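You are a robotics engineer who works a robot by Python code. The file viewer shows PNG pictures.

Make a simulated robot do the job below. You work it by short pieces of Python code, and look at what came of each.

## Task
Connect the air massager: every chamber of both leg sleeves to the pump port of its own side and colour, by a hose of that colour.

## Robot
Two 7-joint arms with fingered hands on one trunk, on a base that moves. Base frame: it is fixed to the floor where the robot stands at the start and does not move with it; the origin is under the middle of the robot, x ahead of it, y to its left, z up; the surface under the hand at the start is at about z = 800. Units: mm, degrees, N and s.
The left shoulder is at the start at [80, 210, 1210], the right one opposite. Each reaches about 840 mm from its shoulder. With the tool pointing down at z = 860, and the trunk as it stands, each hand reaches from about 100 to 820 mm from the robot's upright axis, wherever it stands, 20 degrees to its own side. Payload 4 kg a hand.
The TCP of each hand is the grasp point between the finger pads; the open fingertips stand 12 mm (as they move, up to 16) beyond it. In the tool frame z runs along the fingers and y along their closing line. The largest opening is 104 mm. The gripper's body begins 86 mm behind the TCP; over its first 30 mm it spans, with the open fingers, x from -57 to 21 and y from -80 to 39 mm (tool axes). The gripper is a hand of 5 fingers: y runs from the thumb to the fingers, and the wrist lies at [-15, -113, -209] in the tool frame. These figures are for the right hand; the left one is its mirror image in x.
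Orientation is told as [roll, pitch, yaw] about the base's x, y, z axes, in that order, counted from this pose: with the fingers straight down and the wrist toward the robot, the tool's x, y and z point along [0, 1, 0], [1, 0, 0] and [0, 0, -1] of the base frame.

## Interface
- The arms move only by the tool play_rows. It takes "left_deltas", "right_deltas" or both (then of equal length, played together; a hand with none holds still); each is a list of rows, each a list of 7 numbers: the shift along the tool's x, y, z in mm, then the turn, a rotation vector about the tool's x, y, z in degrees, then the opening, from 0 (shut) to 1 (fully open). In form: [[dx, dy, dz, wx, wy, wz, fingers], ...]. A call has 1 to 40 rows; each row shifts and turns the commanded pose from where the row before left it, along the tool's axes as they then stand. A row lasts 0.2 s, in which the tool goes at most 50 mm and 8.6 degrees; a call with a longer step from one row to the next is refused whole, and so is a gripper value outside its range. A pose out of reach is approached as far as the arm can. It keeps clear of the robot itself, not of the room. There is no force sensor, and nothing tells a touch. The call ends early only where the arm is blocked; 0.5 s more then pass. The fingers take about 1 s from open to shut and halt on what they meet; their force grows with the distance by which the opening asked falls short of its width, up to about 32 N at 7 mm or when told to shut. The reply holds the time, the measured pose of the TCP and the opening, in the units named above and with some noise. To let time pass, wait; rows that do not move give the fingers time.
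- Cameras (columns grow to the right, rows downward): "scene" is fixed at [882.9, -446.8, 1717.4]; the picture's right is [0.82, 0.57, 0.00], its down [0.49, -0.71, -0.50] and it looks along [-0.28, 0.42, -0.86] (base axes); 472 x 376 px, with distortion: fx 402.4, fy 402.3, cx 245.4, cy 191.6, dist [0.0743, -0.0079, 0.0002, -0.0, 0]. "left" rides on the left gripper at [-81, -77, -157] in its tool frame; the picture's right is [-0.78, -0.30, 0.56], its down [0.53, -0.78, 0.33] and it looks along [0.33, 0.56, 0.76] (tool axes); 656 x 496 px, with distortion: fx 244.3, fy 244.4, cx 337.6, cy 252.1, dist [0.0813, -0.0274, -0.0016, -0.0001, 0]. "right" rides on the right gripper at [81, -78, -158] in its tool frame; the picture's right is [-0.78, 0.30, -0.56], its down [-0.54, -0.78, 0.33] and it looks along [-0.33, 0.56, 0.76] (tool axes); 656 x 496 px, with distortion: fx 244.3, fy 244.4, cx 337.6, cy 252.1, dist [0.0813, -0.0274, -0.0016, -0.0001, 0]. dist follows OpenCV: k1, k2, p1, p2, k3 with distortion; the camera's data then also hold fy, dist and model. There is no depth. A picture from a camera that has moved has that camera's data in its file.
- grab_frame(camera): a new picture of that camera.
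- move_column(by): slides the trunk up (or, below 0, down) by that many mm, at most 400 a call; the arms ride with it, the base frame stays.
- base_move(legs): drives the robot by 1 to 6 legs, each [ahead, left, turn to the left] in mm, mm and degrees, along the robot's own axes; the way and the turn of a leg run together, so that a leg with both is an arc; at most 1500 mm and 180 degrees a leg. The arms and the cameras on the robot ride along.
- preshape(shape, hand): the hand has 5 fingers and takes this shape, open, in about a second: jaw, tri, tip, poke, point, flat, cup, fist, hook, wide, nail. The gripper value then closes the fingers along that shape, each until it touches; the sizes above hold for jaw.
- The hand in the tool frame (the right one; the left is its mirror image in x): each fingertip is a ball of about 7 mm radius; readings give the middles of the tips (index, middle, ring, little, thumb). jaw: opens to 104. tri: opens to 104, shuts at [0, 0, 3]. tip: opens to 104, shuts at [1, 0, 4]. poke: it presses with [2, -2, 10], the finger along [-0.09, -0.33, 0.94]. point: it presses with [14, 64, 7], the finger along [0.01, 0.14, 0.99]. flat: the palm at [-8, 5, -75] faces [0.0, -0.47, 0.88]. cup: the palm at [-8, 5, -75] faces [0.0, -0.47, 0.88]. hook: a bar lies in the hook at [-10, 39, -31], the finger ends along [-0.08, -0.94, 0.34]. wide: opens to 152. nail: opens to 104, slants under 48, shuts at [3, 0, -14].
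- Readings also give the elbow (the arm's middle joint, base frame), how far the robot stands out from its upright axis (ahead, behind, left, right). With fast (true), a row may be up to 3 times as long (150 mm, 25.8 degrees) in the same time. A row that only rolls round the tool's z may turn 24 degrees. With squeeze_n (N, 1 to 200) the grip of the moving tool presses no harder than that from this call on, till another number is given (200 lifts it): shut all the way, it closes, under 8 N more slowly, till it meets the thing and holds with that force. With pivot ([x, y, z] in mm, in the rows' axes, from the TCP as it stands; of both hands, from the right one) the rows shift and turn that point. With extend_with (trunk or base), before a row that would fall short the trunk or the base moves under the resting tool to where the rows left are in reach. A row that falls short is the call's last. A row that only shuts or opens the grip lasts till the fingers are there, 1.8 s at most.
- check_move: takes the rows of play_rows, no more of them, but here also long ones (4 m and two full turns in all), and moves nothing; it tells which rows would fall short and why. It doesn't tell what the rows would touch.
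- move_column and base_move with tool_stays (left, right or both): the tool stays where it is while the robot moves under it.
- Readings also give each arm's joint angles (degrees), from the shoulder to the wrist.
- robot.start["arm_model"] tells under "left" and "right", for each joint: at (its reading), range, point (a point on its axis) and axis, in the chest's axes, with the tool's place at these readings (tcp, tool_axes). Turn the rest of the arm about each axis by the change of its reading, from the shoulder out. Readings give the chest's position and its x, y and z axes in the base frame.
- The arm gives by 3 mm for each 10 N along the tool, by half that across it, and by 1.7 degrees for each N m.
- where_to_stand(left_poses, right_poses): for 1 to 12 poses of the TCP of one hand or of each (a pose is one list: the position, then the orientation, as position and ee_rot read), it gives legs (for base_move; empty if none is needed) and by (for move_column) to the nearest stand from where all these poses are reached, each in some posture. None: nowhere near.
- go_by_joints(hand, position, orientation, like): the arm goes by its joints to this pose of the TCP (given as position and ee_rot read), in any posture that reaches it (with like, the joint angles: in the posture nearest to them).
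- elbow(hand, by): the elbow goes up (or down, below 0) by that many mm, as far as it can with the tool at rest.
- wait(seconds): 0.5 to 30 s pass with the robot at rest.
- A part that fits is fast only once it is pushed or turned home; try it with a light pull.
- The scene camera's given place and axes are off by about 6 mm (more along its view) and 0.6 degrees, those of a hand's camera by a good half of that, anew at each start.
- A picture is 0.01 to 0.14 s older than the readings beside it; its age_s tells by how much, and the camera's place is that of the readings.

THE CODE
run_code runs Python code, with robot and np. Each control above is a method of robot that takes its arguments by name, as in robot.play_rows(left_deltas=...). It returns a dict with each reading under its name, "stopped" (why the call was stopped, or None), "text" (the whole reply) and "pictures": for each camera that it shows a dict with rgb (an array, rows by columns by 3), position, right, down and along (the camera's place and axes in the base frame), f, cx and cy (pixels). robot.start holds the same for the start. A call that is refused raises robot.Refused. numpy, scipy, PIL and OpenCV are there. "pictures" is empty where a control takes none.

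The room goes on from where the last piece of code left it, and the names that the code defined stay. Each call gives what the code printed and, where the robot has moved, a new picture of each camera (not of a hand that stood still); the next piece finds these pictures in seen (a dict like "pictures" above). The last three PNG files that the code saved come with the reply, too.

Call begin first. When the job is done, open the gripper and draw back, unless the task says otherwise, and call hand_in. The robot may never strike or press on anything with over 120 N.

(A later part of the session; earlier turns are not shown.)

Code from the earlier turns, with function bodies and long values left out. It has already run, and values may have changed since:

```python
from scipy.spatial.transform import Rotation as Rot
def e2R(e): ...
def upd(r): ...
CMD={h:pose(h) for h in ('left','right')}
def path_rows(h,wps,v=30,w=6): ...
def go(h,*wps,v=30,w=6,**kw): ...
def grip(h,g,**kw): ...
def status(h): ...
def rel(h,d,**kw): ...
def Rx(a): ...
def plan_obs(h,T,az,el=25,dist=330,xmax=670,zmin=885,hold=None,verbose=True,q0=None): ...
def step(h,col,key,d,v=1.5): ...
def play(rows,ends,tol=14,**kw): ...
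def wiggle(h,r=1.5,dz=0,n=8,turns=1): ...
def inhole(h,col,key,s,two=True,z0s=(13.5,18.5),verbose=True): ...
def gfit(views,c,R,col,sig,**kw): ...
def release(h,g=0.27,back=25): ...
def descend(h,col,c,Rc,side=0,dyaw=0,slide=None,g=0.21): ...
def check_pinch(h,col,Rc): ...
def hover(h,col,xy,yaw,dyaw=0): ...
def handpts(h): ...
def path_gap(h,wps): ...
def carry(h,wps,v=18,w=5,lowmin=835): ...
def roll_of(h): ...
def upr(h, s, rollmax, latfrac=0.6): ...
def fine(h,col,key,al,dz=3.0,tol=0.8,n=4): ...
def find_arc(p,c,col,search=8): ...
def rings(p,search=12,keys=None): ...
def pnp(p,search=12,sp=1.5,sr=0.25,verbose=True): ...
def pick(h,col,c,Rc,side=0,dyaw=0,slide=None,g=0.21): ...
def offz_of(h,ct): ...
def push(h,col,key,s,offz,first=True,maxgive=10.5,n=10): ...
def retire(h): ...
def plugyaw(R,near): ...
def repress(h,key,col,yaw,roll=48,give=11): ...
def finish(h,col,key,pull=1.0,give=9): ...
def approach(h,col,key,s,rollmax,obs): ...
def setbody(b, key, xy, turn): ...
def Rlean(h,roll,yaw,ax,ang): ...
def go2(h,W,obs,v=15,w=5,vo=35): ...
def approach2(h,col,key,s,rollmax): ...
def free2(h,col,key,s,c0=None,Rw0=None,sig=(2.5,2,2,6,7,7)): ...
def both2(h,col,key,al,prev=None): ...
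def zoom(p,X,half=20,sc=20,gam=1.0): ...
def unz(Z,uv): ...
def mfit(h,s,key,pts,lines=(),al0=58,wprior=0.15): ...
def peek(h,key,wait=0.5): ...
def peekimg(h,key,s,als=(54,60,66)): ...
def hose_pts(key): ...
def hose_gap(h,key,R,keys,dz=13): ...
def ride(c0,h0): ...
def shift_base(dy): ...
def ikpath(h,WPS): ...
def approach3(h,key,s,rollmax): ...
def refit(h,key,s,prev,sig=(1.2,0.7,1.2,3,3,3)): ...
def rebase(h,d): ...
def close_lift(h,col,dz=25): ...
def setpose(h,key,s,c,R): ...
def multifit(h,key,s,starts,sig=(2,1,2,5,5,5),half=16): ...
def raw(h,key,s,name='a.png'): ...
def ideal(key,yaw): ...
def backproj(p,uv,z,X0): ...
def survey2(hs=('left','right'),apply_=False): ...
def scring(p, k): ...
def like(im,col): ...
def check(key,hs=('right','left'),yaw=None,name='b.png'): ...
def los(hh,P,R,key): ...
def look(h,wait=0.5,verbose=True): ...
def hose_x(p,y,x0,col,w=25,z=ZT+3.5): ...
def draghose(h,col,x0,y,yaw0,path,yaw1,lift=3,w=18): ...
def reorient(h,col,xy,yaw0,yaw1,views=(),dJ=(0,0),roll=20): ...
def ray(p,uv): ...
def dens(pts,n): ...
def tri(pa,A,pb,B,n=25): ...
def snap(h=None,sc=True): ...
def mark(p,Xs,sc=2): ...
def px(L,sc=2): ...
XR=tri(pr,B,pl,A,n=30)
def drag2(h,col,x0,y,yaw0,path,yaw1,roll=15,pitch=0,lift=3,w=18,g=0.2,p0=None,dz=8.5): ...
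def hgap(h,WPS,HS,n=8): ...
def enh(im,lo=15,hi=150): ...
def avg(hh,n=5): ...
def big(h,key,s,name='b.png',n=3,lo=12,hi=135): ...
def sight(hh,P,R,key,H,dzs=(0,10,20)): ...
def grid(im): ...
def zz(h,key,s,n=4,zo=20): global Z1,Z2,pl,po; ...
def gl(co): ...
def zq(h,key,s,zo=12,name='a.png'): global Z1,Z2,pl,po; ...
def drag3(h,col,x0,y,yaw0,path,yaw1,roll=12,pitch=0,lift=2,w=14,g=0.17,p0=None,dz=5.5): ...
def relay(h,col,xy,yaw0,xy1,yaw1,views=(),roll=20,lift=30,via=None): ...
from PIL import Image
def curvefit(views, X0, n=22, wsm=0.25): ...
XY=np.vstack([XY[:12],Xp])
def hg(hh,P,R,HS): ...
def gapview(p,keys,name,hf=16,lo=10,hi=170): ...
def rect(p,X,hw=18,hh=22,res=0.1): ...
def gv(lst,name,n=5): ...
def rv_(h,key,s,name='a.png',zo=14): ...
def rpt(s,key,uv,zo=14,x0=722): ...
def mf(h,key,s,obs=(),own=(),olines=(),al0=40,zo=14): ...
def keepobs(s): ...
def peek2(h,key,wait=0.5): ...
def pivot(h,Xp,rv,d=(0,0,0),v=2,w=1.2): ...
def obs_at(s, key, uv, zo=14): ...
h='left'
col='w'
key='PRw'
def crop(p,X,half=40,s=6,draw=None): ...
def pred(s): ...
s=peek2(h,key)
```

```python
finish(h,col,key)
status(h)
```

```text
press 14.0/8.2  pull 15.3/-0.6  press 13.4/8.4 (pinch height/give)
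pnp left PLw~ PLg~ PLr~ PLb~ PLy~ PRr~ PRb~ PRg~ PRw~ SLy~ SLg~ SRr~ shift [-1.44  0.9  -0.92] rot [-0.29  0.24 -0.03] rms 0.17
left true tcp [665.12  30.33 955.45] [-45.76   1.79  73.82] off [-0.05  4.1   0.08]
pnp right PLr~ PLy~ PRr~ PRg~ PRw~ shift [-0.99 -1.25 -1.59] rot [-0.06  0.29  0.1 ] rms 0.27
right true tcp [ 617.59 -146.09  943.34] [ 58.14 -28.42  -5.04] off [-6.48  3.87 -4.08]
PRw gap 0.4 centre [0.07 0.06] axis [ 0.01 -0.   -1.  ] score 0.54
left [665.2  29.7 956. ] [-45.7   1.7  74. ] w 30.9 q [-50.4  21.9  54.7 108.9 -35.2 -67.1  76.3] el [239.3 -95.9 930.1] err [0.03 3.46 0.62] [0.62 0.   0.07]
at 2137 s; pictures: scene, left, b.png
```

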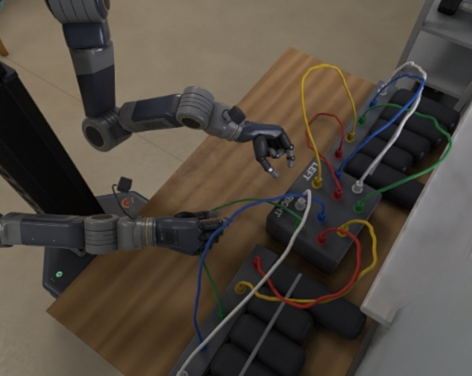

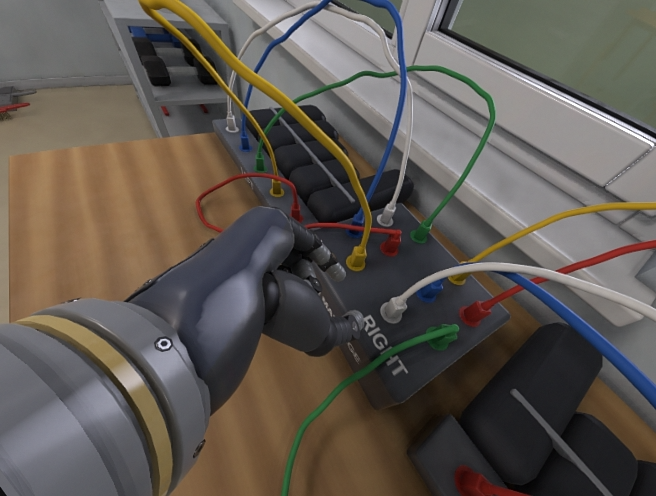

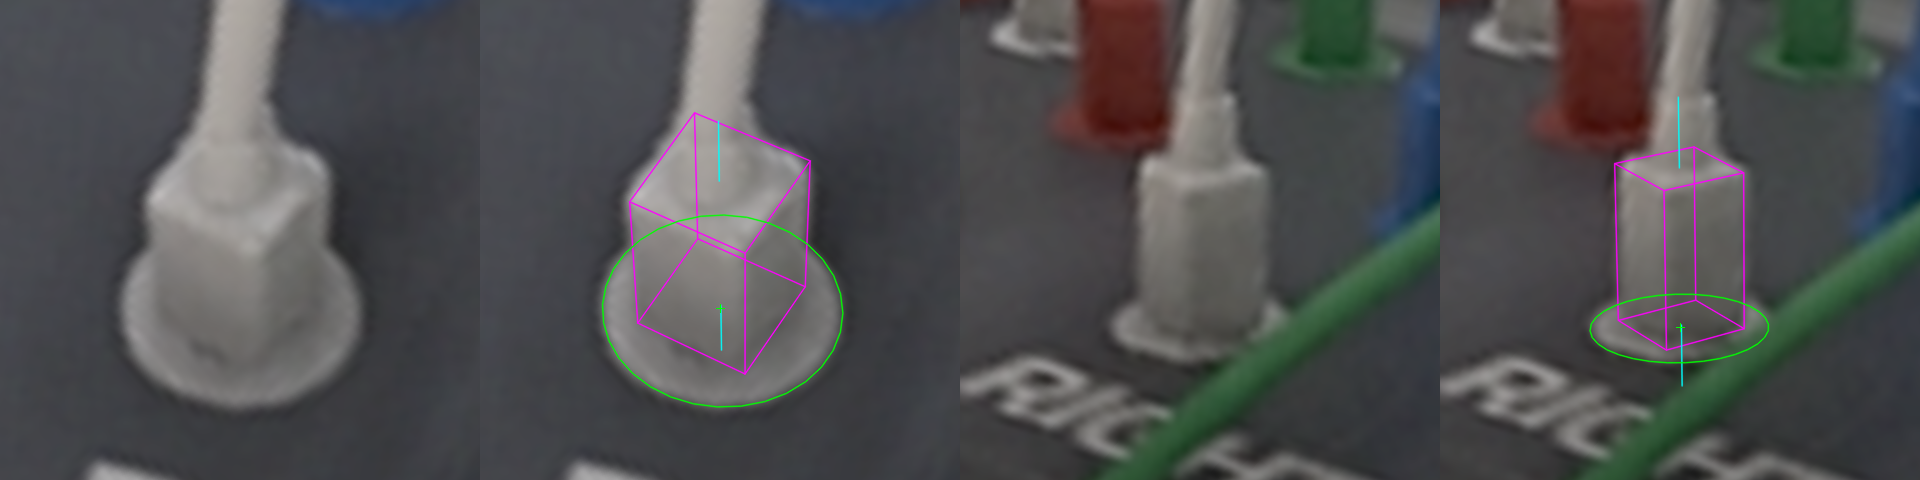

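```python
pl=look('left',wait=0); pr=look('right',wait=0)
gv([(pr,'PRw'),(pr,'PRg'),(pr,'PRb'),(pr,'PRr'),(pr,'PRy'),(pr,'PLy'),(pr,'PLr'),(pr,'PLb'),(pr,'PLw'),(pr,'PLg')],'a.png')
Image.fromarray(pr['rgb']).resize((1312,992),Image.LANCZOS).save('b.png')
ps=robot.grab_frame(camera='scene')['pictures']['scene']; Image.fromarray(ps['rgb']).resize((1416,1128),Image.LANCZOS).save('c.png')
```

```text
pnp left PLw~ PLg~ PLr~ PLy~ PRr~ PRb~ PRg~ PRw~ SLy~ SLg~ SRr~ shift [-1.27  0.89 -0.85] rot [-0.31  0.22 -0.01] rms 0.16
left true tcp [665.2   30.32 955.48] [-45.73   1.8   73.82] off [0.02 4.09 0.1 ]
pnp right PLr~ PLy~ PRr~ PRg~ PRw~ shift [-0.92 -1.36 -1.47] rot [-0.08  0.27  0.07] rms 0.22
right true tcp [ 617.63 -146.15  943.44] [ 58.12 -28.42  -5.01] off [-6.44  3.81 -3.98]
at 2137 s; pictures: a.png, b.png, c.png
```

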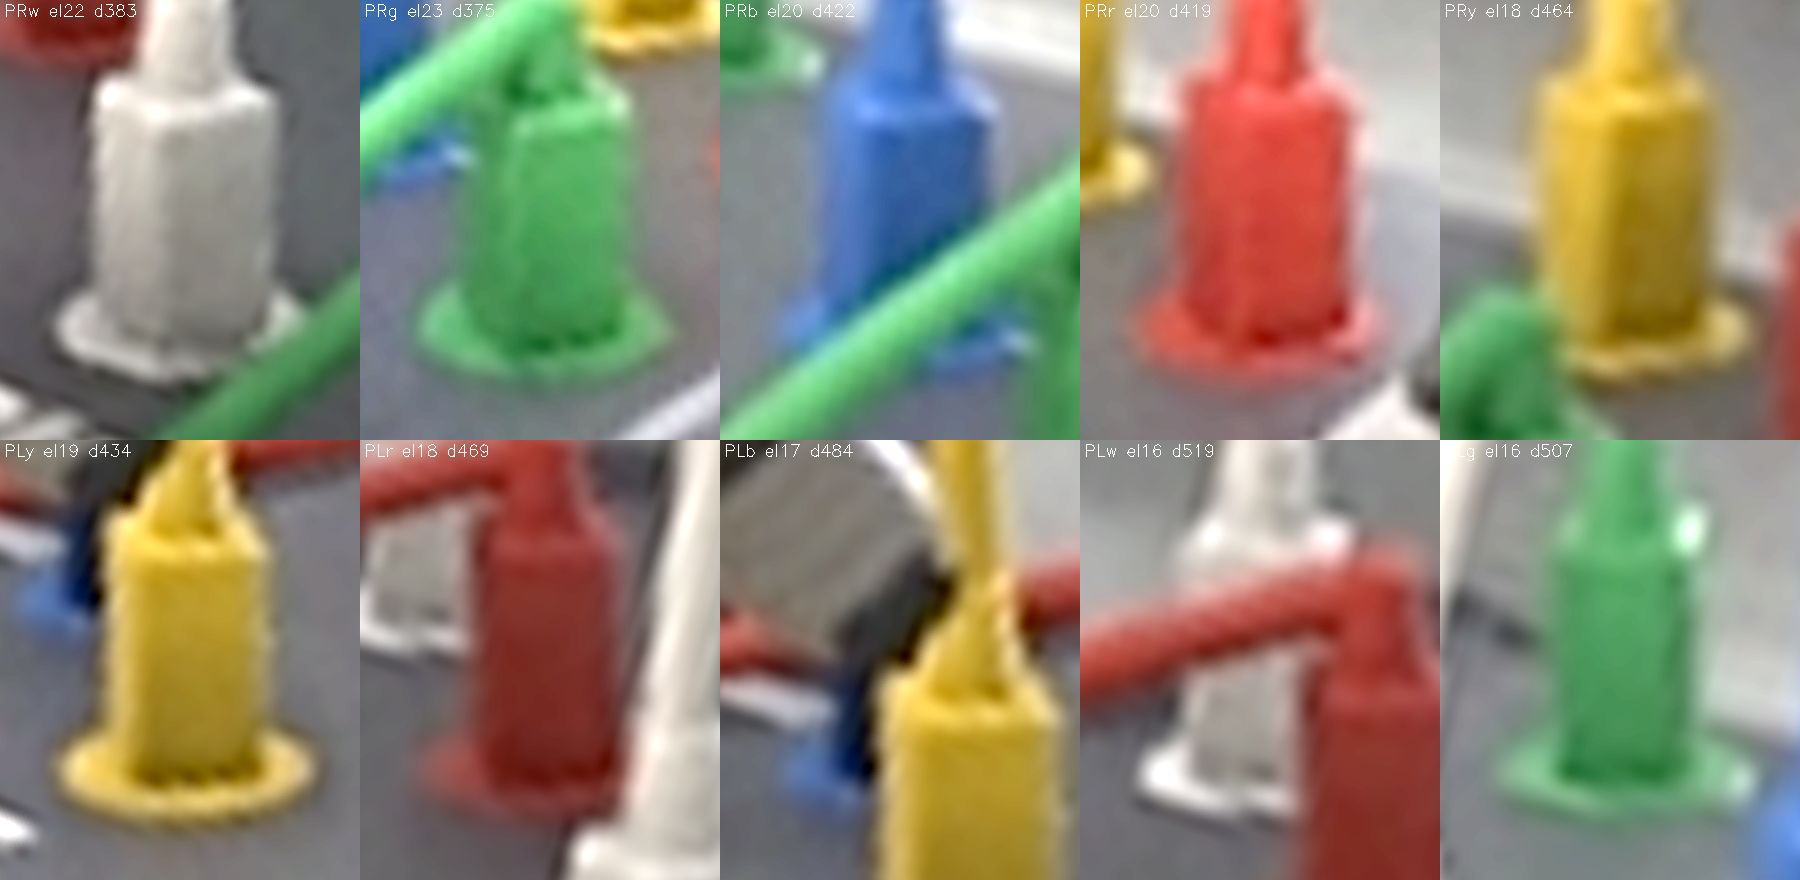

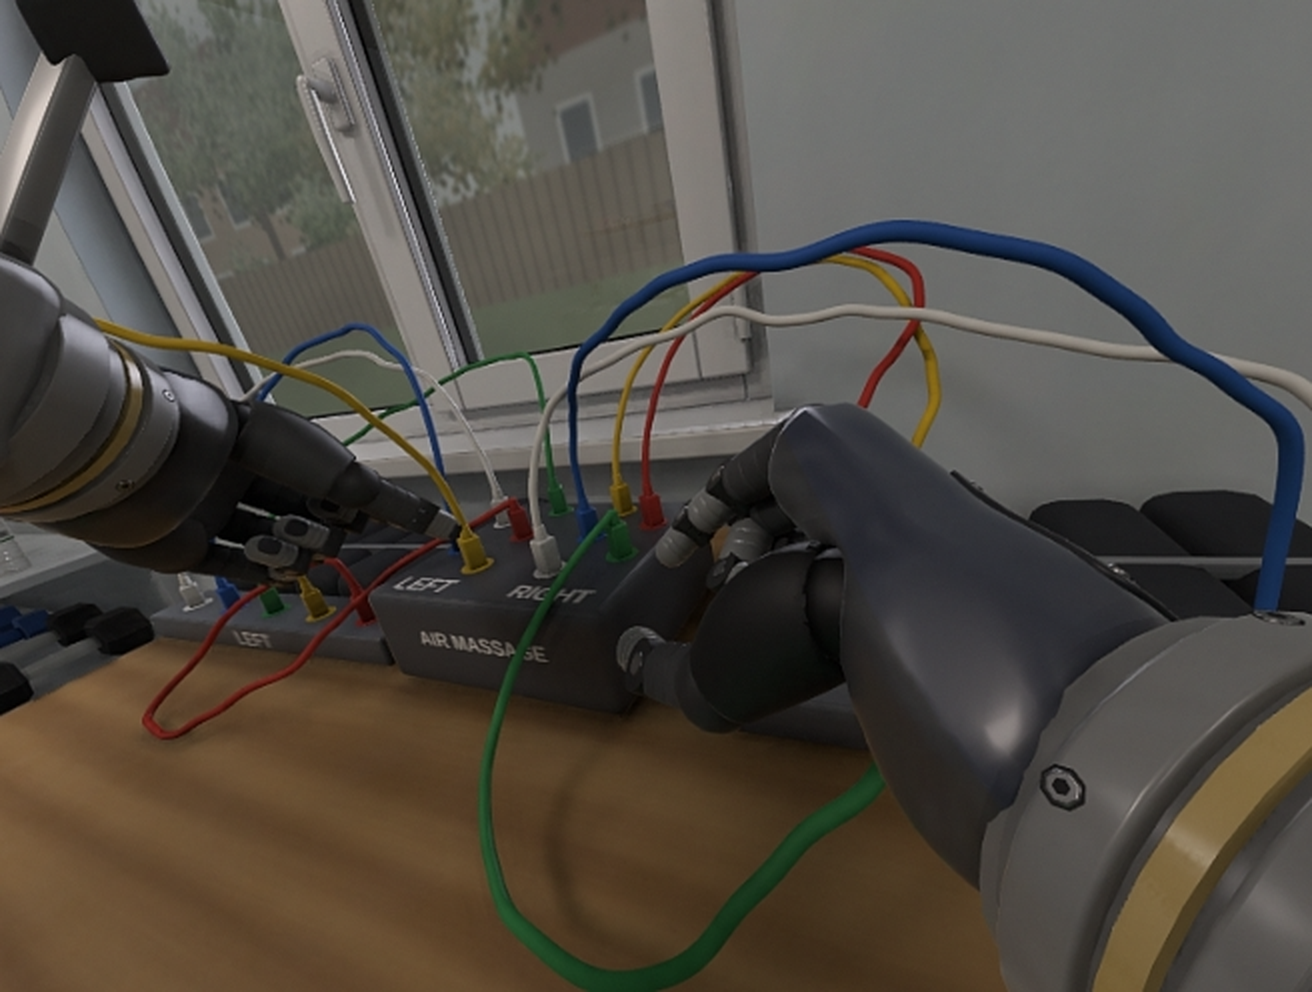

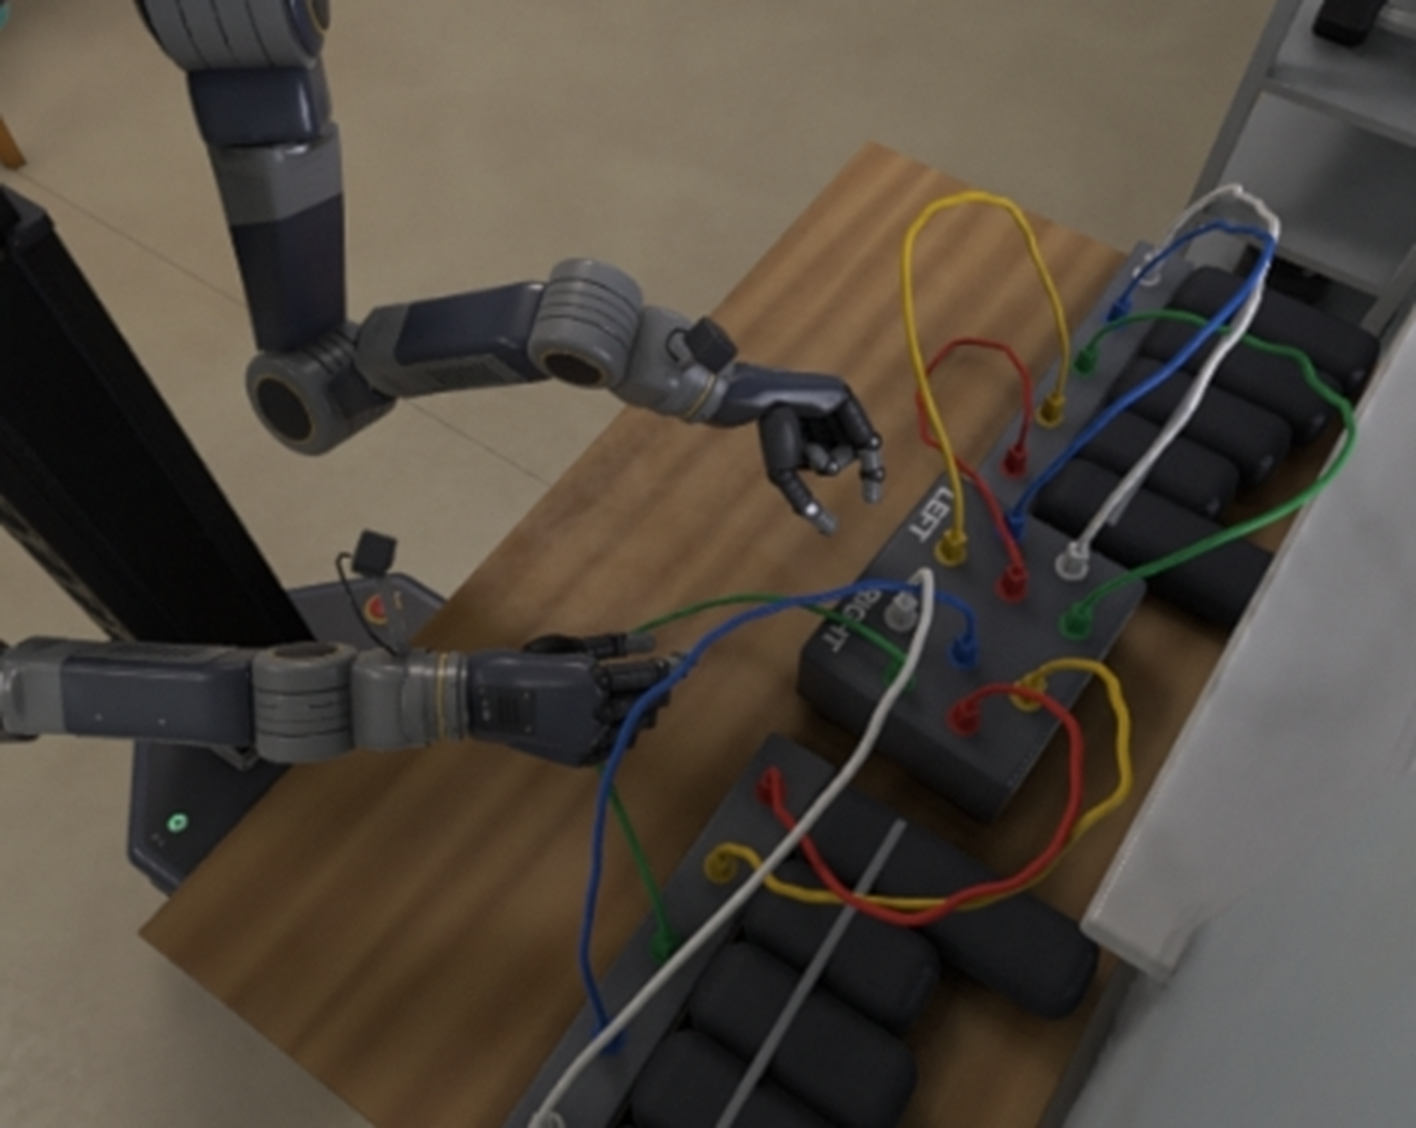

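```python
Rr=CMD['right'][1]; Rl=CMD['left'][1]
WR=[(CMD['right'][0]+[-70,-50,15],Rr),(np.array([515,-330,1000.]),e2R([40,-15,-4]))]
WL=[(CMD['left'][0]+[-70,15,25],Rl),(np.array([540,90,1020.]),e2R([-35,-10,40]))]
print(path_gap('right',WR),path_gap('left',WL))
p_,R_=CMD['left']
for P1,R1 in WL:
    rv=Rot.from_matrix(R_.T@R1).as_rotvec(); print(np.min([hg('left',p_+(P1-p_)*s_,R_@Rot.from_rotvec(rv*s_).as_matrix(),[XY,XR]) for s_ in np.linspace(0,1,6)],0)); p_,R_=P1,R1
for hh,WW in (('right',WR),('left',WL)):
    rows,_=path_rows(hh,WW,22,5); print(robot.check_move(**{hh+'_deltas':[list(map(float,r_)) for r_ in rows]})['text'][:120])
```

```text
(113, 930) (134, 982)
[ 46 110]
[ 80 169]
every row is in reach
right fingertips at the last pose, as now bent (base frame): [[533.0, -325.0, 1000.0], [497.0, -36
every row is in reach
left fingertips at the last pose, as now bent (base frame): [[559.0, 106.0, 1022.0], [511.0, 112.0
at 2137 s; pictures: scene
```

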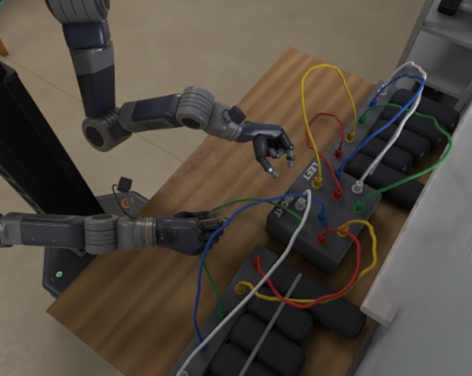

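```python
go('right',*WR,v=22,w=5); go('left',*WL,v=22,w=5)
status('left'); status('right')
pl=look('left'); pr=look('right',wait=0)
gv([(pr,k) for k in ('SRr','SRy','SRg','SRb','SRw')]+[(pl,k) for k in ('SLr','SLy','SLg','SLb','SLw')],'a.png')
Image.fromarray(np.vstack([np.array(Image.fromarray(q['rgb']).resize((1312,992),Image.LANCZOS)) for q in (pl,pr)])).save('b.png')
ps=robot.grab_frame(camera='scene')['pictures']['scene']; Image.fromarray(ps['rgb']).resize((1416,1128),Image.LANCZOS).save('c.png')
```

```text
left [ 539.3   92.7 1021.7] [-34.6 -10.3  40. ] w 30.9 q [-23.6  18.7  63.7 133.7  15.6 -93.9  10.4] el [259.4 -57.5 922.1] err [-0.7  2.7  1.7] [0.49 0.02 0.07]
right [ 511.5 -327.6  999.8] [ 39.8 -15.3  -3.3] w 28.6 q [ 44.9  -8.1 -29.8 134.9  39.1 -78.4   5.5] el [ 139.3 -392.9  914.1] err [-3.5  2.4 -0.2] [-0.21 -0.29  0.65]
pnp left PLw~ PLy~ PRr~ PRb~ PRg~ PRw~ SRr~ shift [-0.64  0.54  0.09] rot [-0.14  0.03  0.08] rms 0.09
left true tcp [ 537.87   93.66 1021.59] [-34.54 -10.32  40.01] off [-2.13  3.66  1.59]
pnp right SRr~ SRy~ shift [-0.28 -0.7  -0.39] rot [-0.14  0.12 -0.03] rms 0.08
right true tcp [ 510.78 -329.19  999.47] [ 39.62 -15.22  -3.48] off [-4.22  0.81 -0.53]
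at 2144 s; pictures: scene, right, left, a.png, b.png, c.png
```

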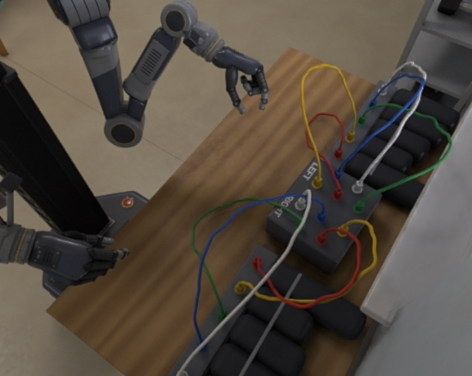

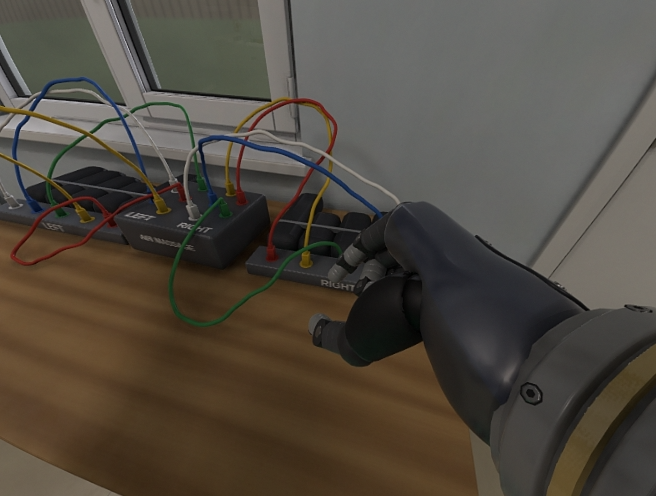

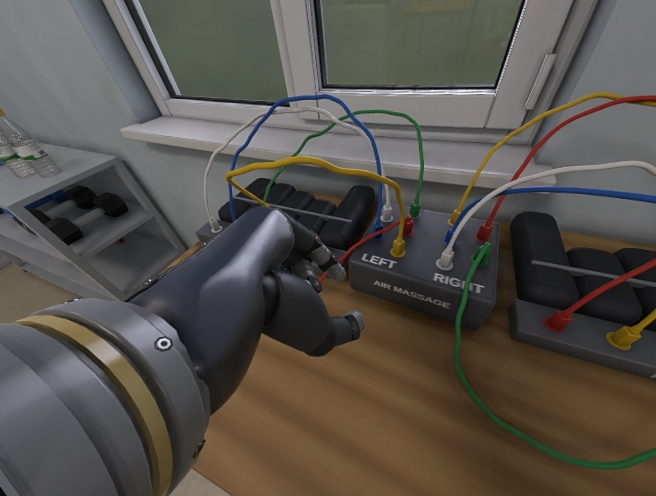

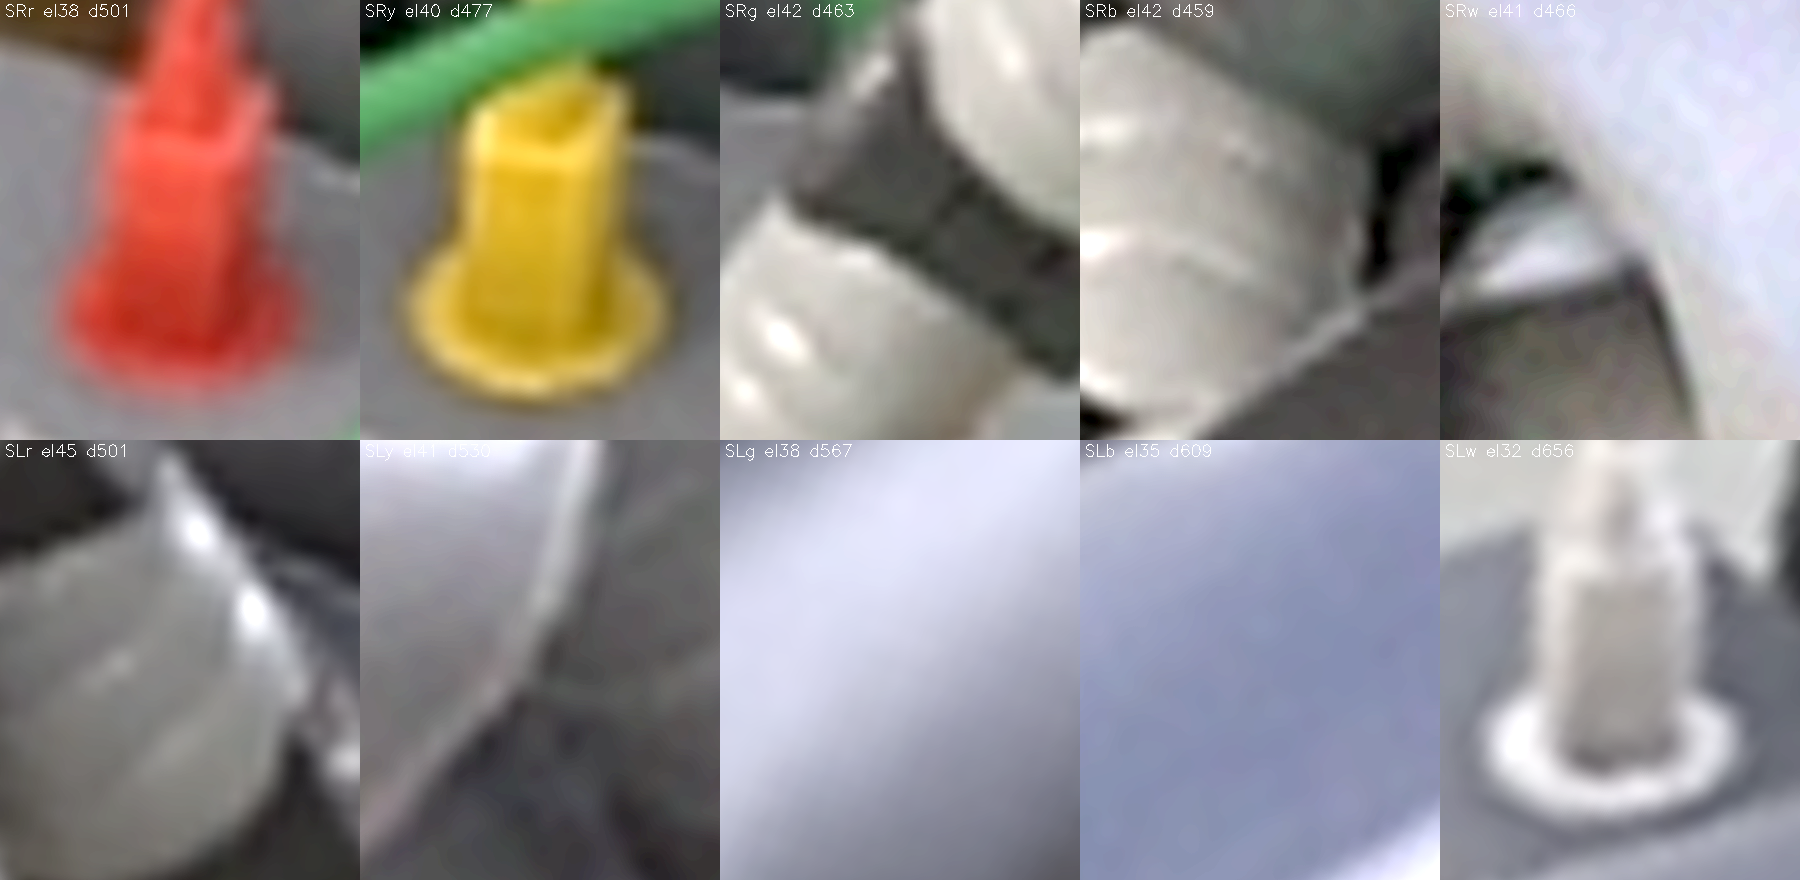

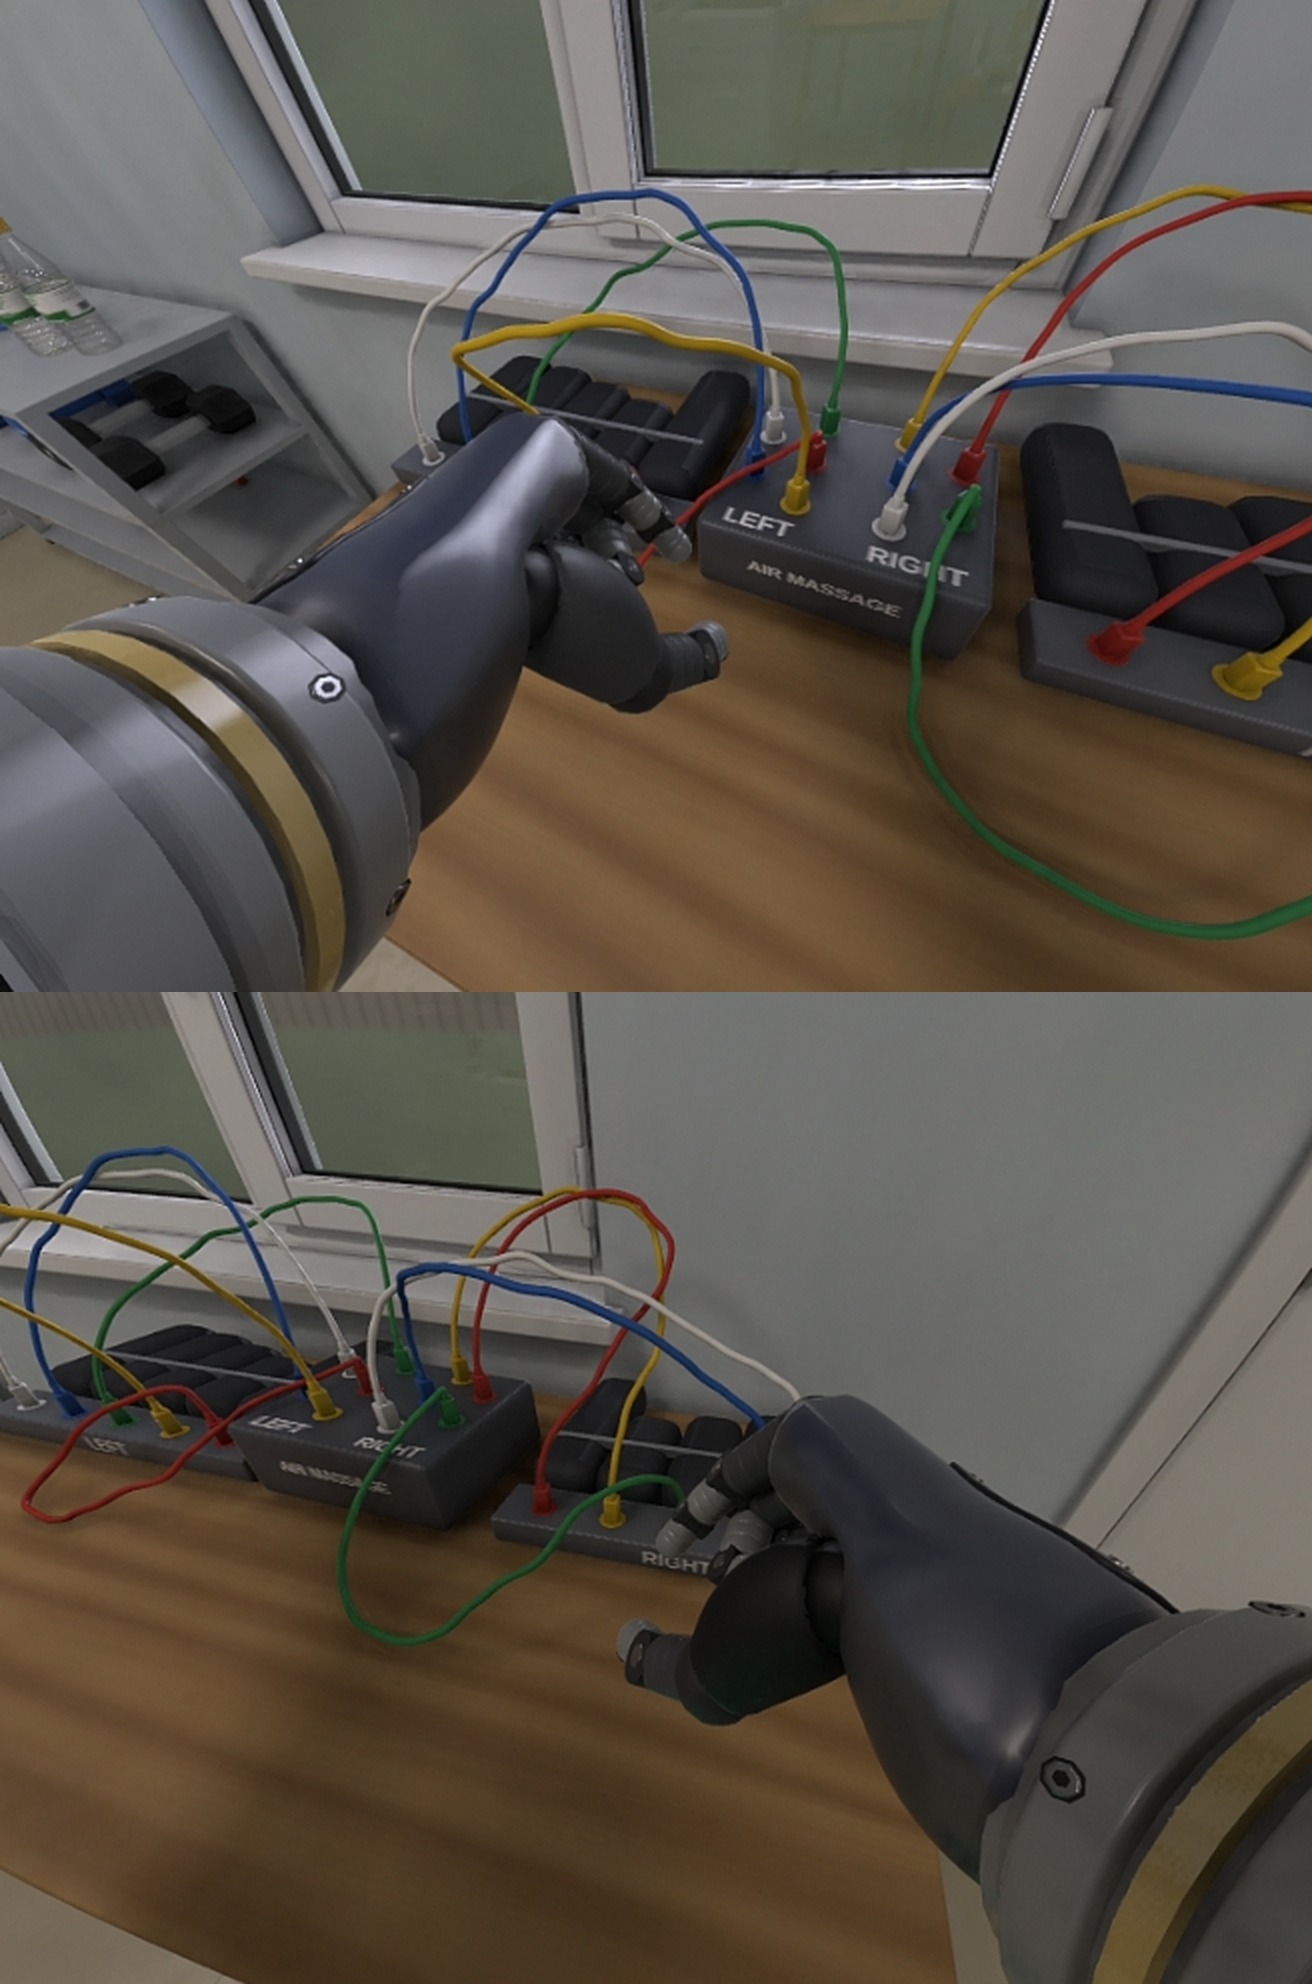

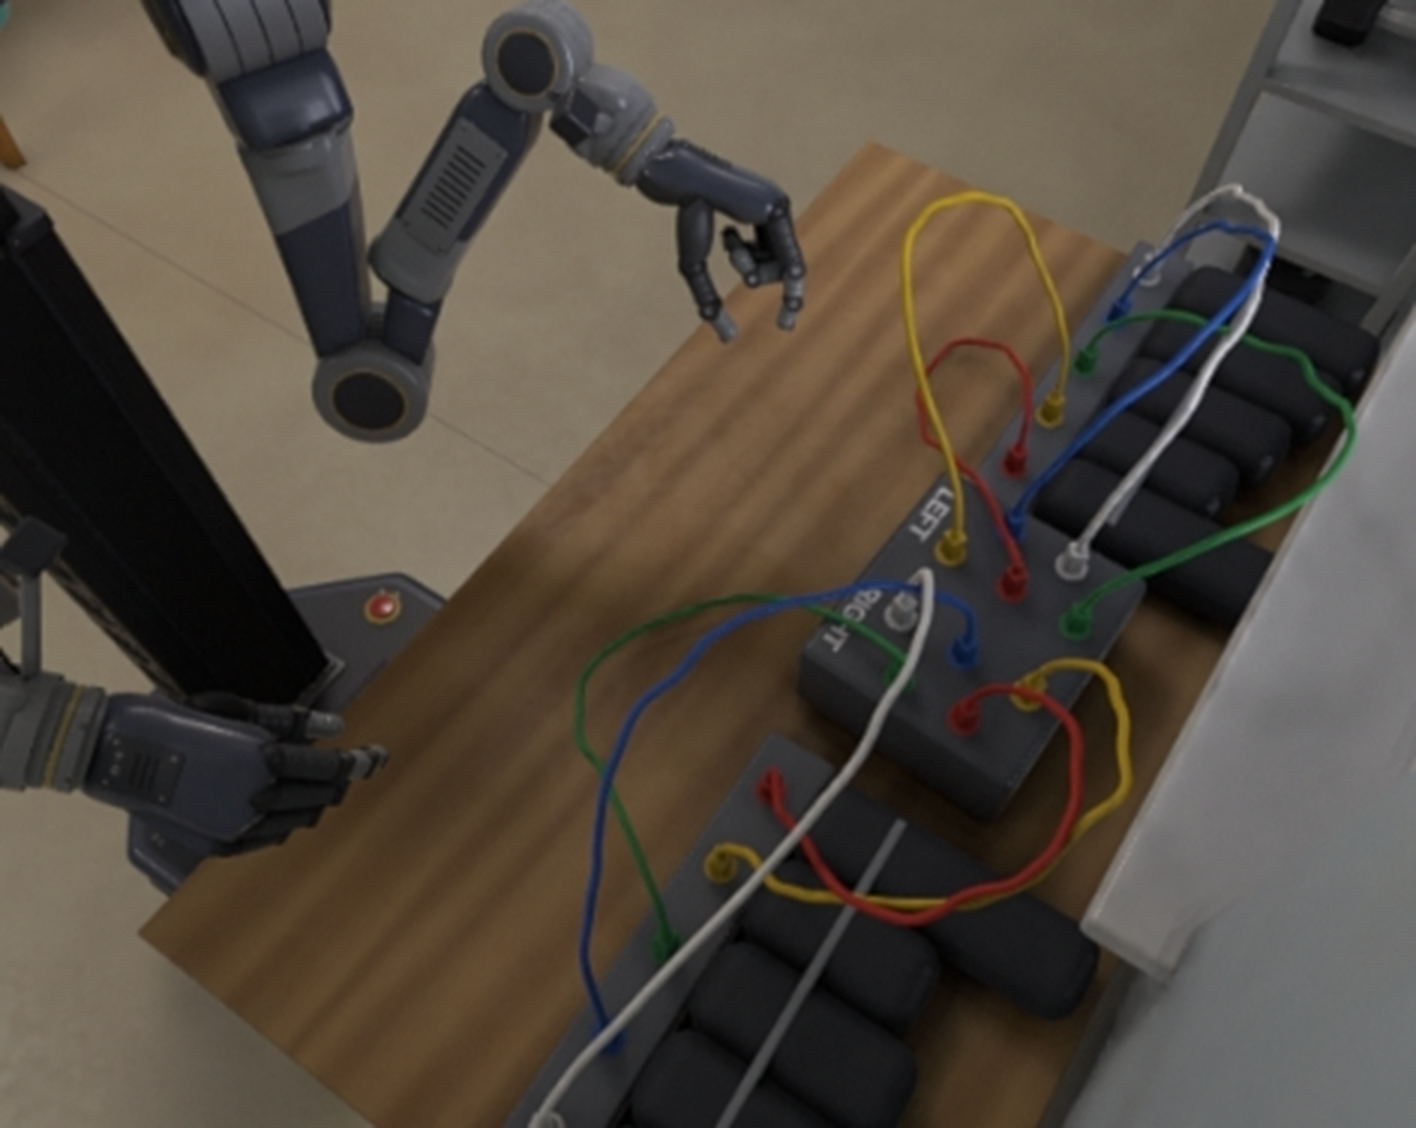

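```python
WR=[(np.array([531,-506,990.]),e2R([30,-10,-4]))]
WL=[(np.array([520,200,1020.]),e2R([-35,-10,30])),(np.array([520,330,1000.]),e2R([-35,-10,25]))]
p_,R_=CMD['left']
for P1,R1 in WL:
    rv=Rot.from_matrix(R_.T@R1).as_rotvec(); print(np.min([hg('left',p_+(P1-p_)*s_,R_@Rot.from_rotvec(rv*s_).as_matrix(),[XY,XR]) for s_ in np.linspace(0,1,8)],0)); p_,R_=P1,R1
for hh,WW in (('right',WR),('left',WL)):
    rows,_=path_rows(hh,WW,25,5); print(robot.check_move(**{hh+'_deltas':[list(map(float,r_)) for r_ in rows]})['text'][:160])
go('right',*WR,v=25,w=5)
pr=look('right')
gv([(pr,k) for k in ('SRr','SRy','SRg','SRb','SRw')],'a.png')
```

```text
[ 78 170]
[ 84 114]
every row is in reach
right fingertips at the last pose, as now bent (base frame): [[551.0, -501.0, 988.0], [517.0, -532.0, 1024.0], [513.0, -551.0, 1023.0], [5
every row is in reach
left fingertips at the last pose, as now bent (base frame): [[540.0, 340.0, 1005.0], [497.0, 359.0, 1037.0], [487.0, 375.0, 1034.0], [480.
pnp right SRg~ SRb~ SRw~ shift [-0.42 -0.87  0.55] rot [-0.01  0.07 -0.02] rms 0.14
right true tcp [ 530.11 -504.52  989.38] [ 30.03 -10.38  -3.29] off [-0.89  1.48 -0.62]
at 2146 s; pictures: scene, right, a.png
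```

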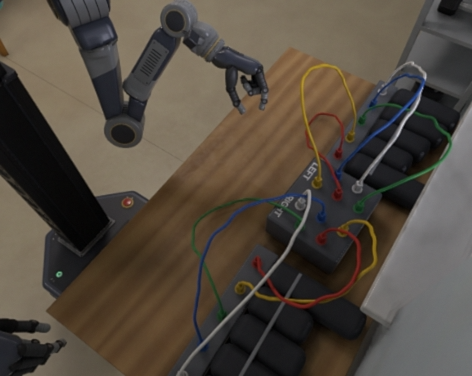

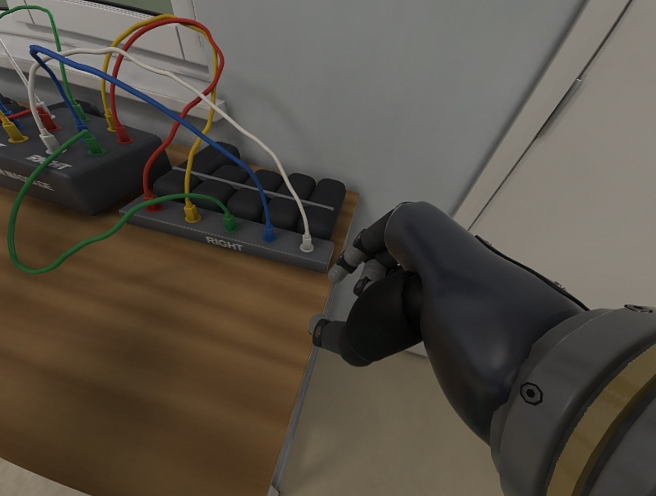

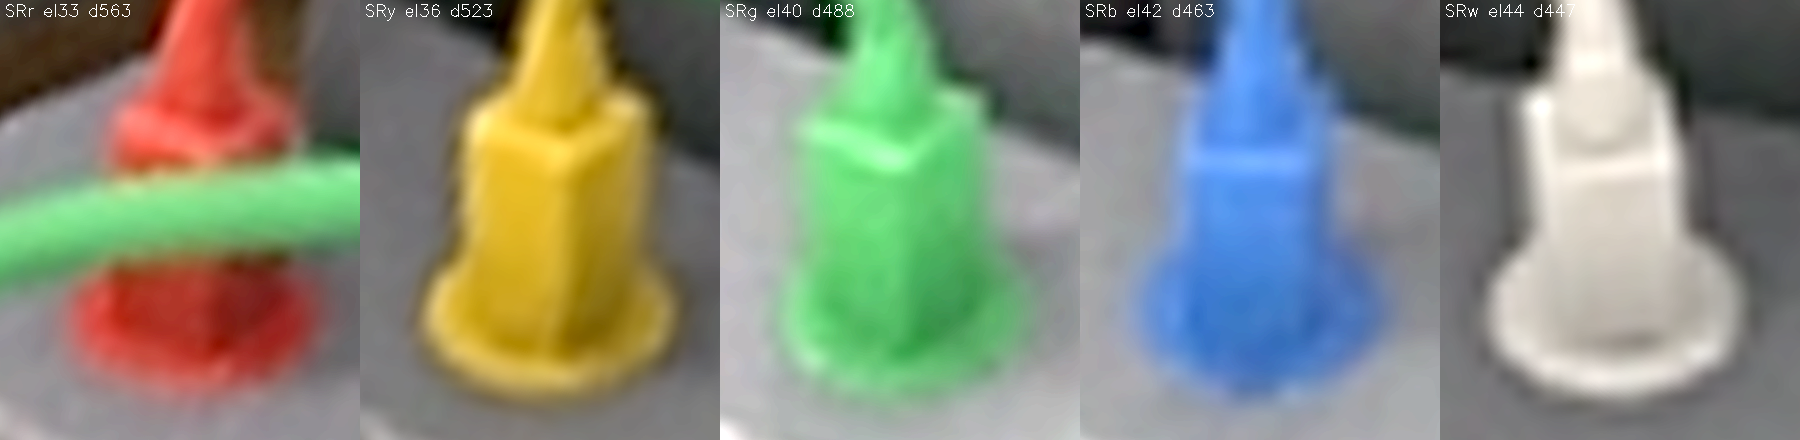

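```python
go('left',*WL,v=25,w=5)
rel('right',[0,0,30],v=15)
grip('left',1.0); grip('right',1.0)
upd(robot.wait(seconds=5))
status('left'); status('right')
pl=look('left'); pr=look('right',wait=0)
gv([(pl,k) for k in ('SLr','SLy','SLg','SLb','SLw')]+[(pl,k) for k in ('PLb','PLw','PLy','PLr','PLg')],'a.png')
Image.fromarray(np.vstack([np.array(Image.fromarray(q['rgb']).resize((1312,992),Image.LANCZOS)) for q in (pl,pr)])).save('b.png')
ps=robot.grab_frame(camera='scene')['pictures']['scene']
Image.fromarray(np.hstack([np.array(Image.fromarray(q).resize((944,752),Image.LANCZOS)) for q in (robot.start['pictures']['scene']['rgb'],ps['rgb'])])).save('c.png')
```

```text
left [ 521.1  333.1 1003.8] [-34.3 -10.2  25. ] w 99.5 q [  38.7   51.1   50.    81.2   22.1 -112.1  -34.2] el [ 369.2  123.4 1010. ] err [1.1 3.1 3.8] [0.71 0.11 0.12]
right [ 530.3 -499.7 1020.9] [ 29.9 -10.3  -3.3] w 97.4 q [  58.9   22.7  -16.9  119.6   57.1 -101.     2.8] el [ 232.7 -513.2  924.3] err [-0.7  6.3  0.9] [-0.12 -0.29  0.68]
pnp left PLy~ SLr~ SLg~ shift [ 2.82 -1.07 -2.87] rot [-0.05  0.01 -0.09] rms 0.4
left true tcp [ 523.57  330.18 1000.17] [-34.36 -10.15  24.94] off [3.57 0.18 0.17]
pnp right SRg~ SRb~ SRw~ shift [-0.5  -1.04  0.25] rot [-0.09  0.12 -0.07] rms 0.14
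right true tcp [ 530.26 -502.24 1021.56] [ 29.86 -10.44  -3.3 ] off [-0.74  3.76  1.56]
at 2168 s; pictures: scene, right, left, a.png, b.png, c.png
```

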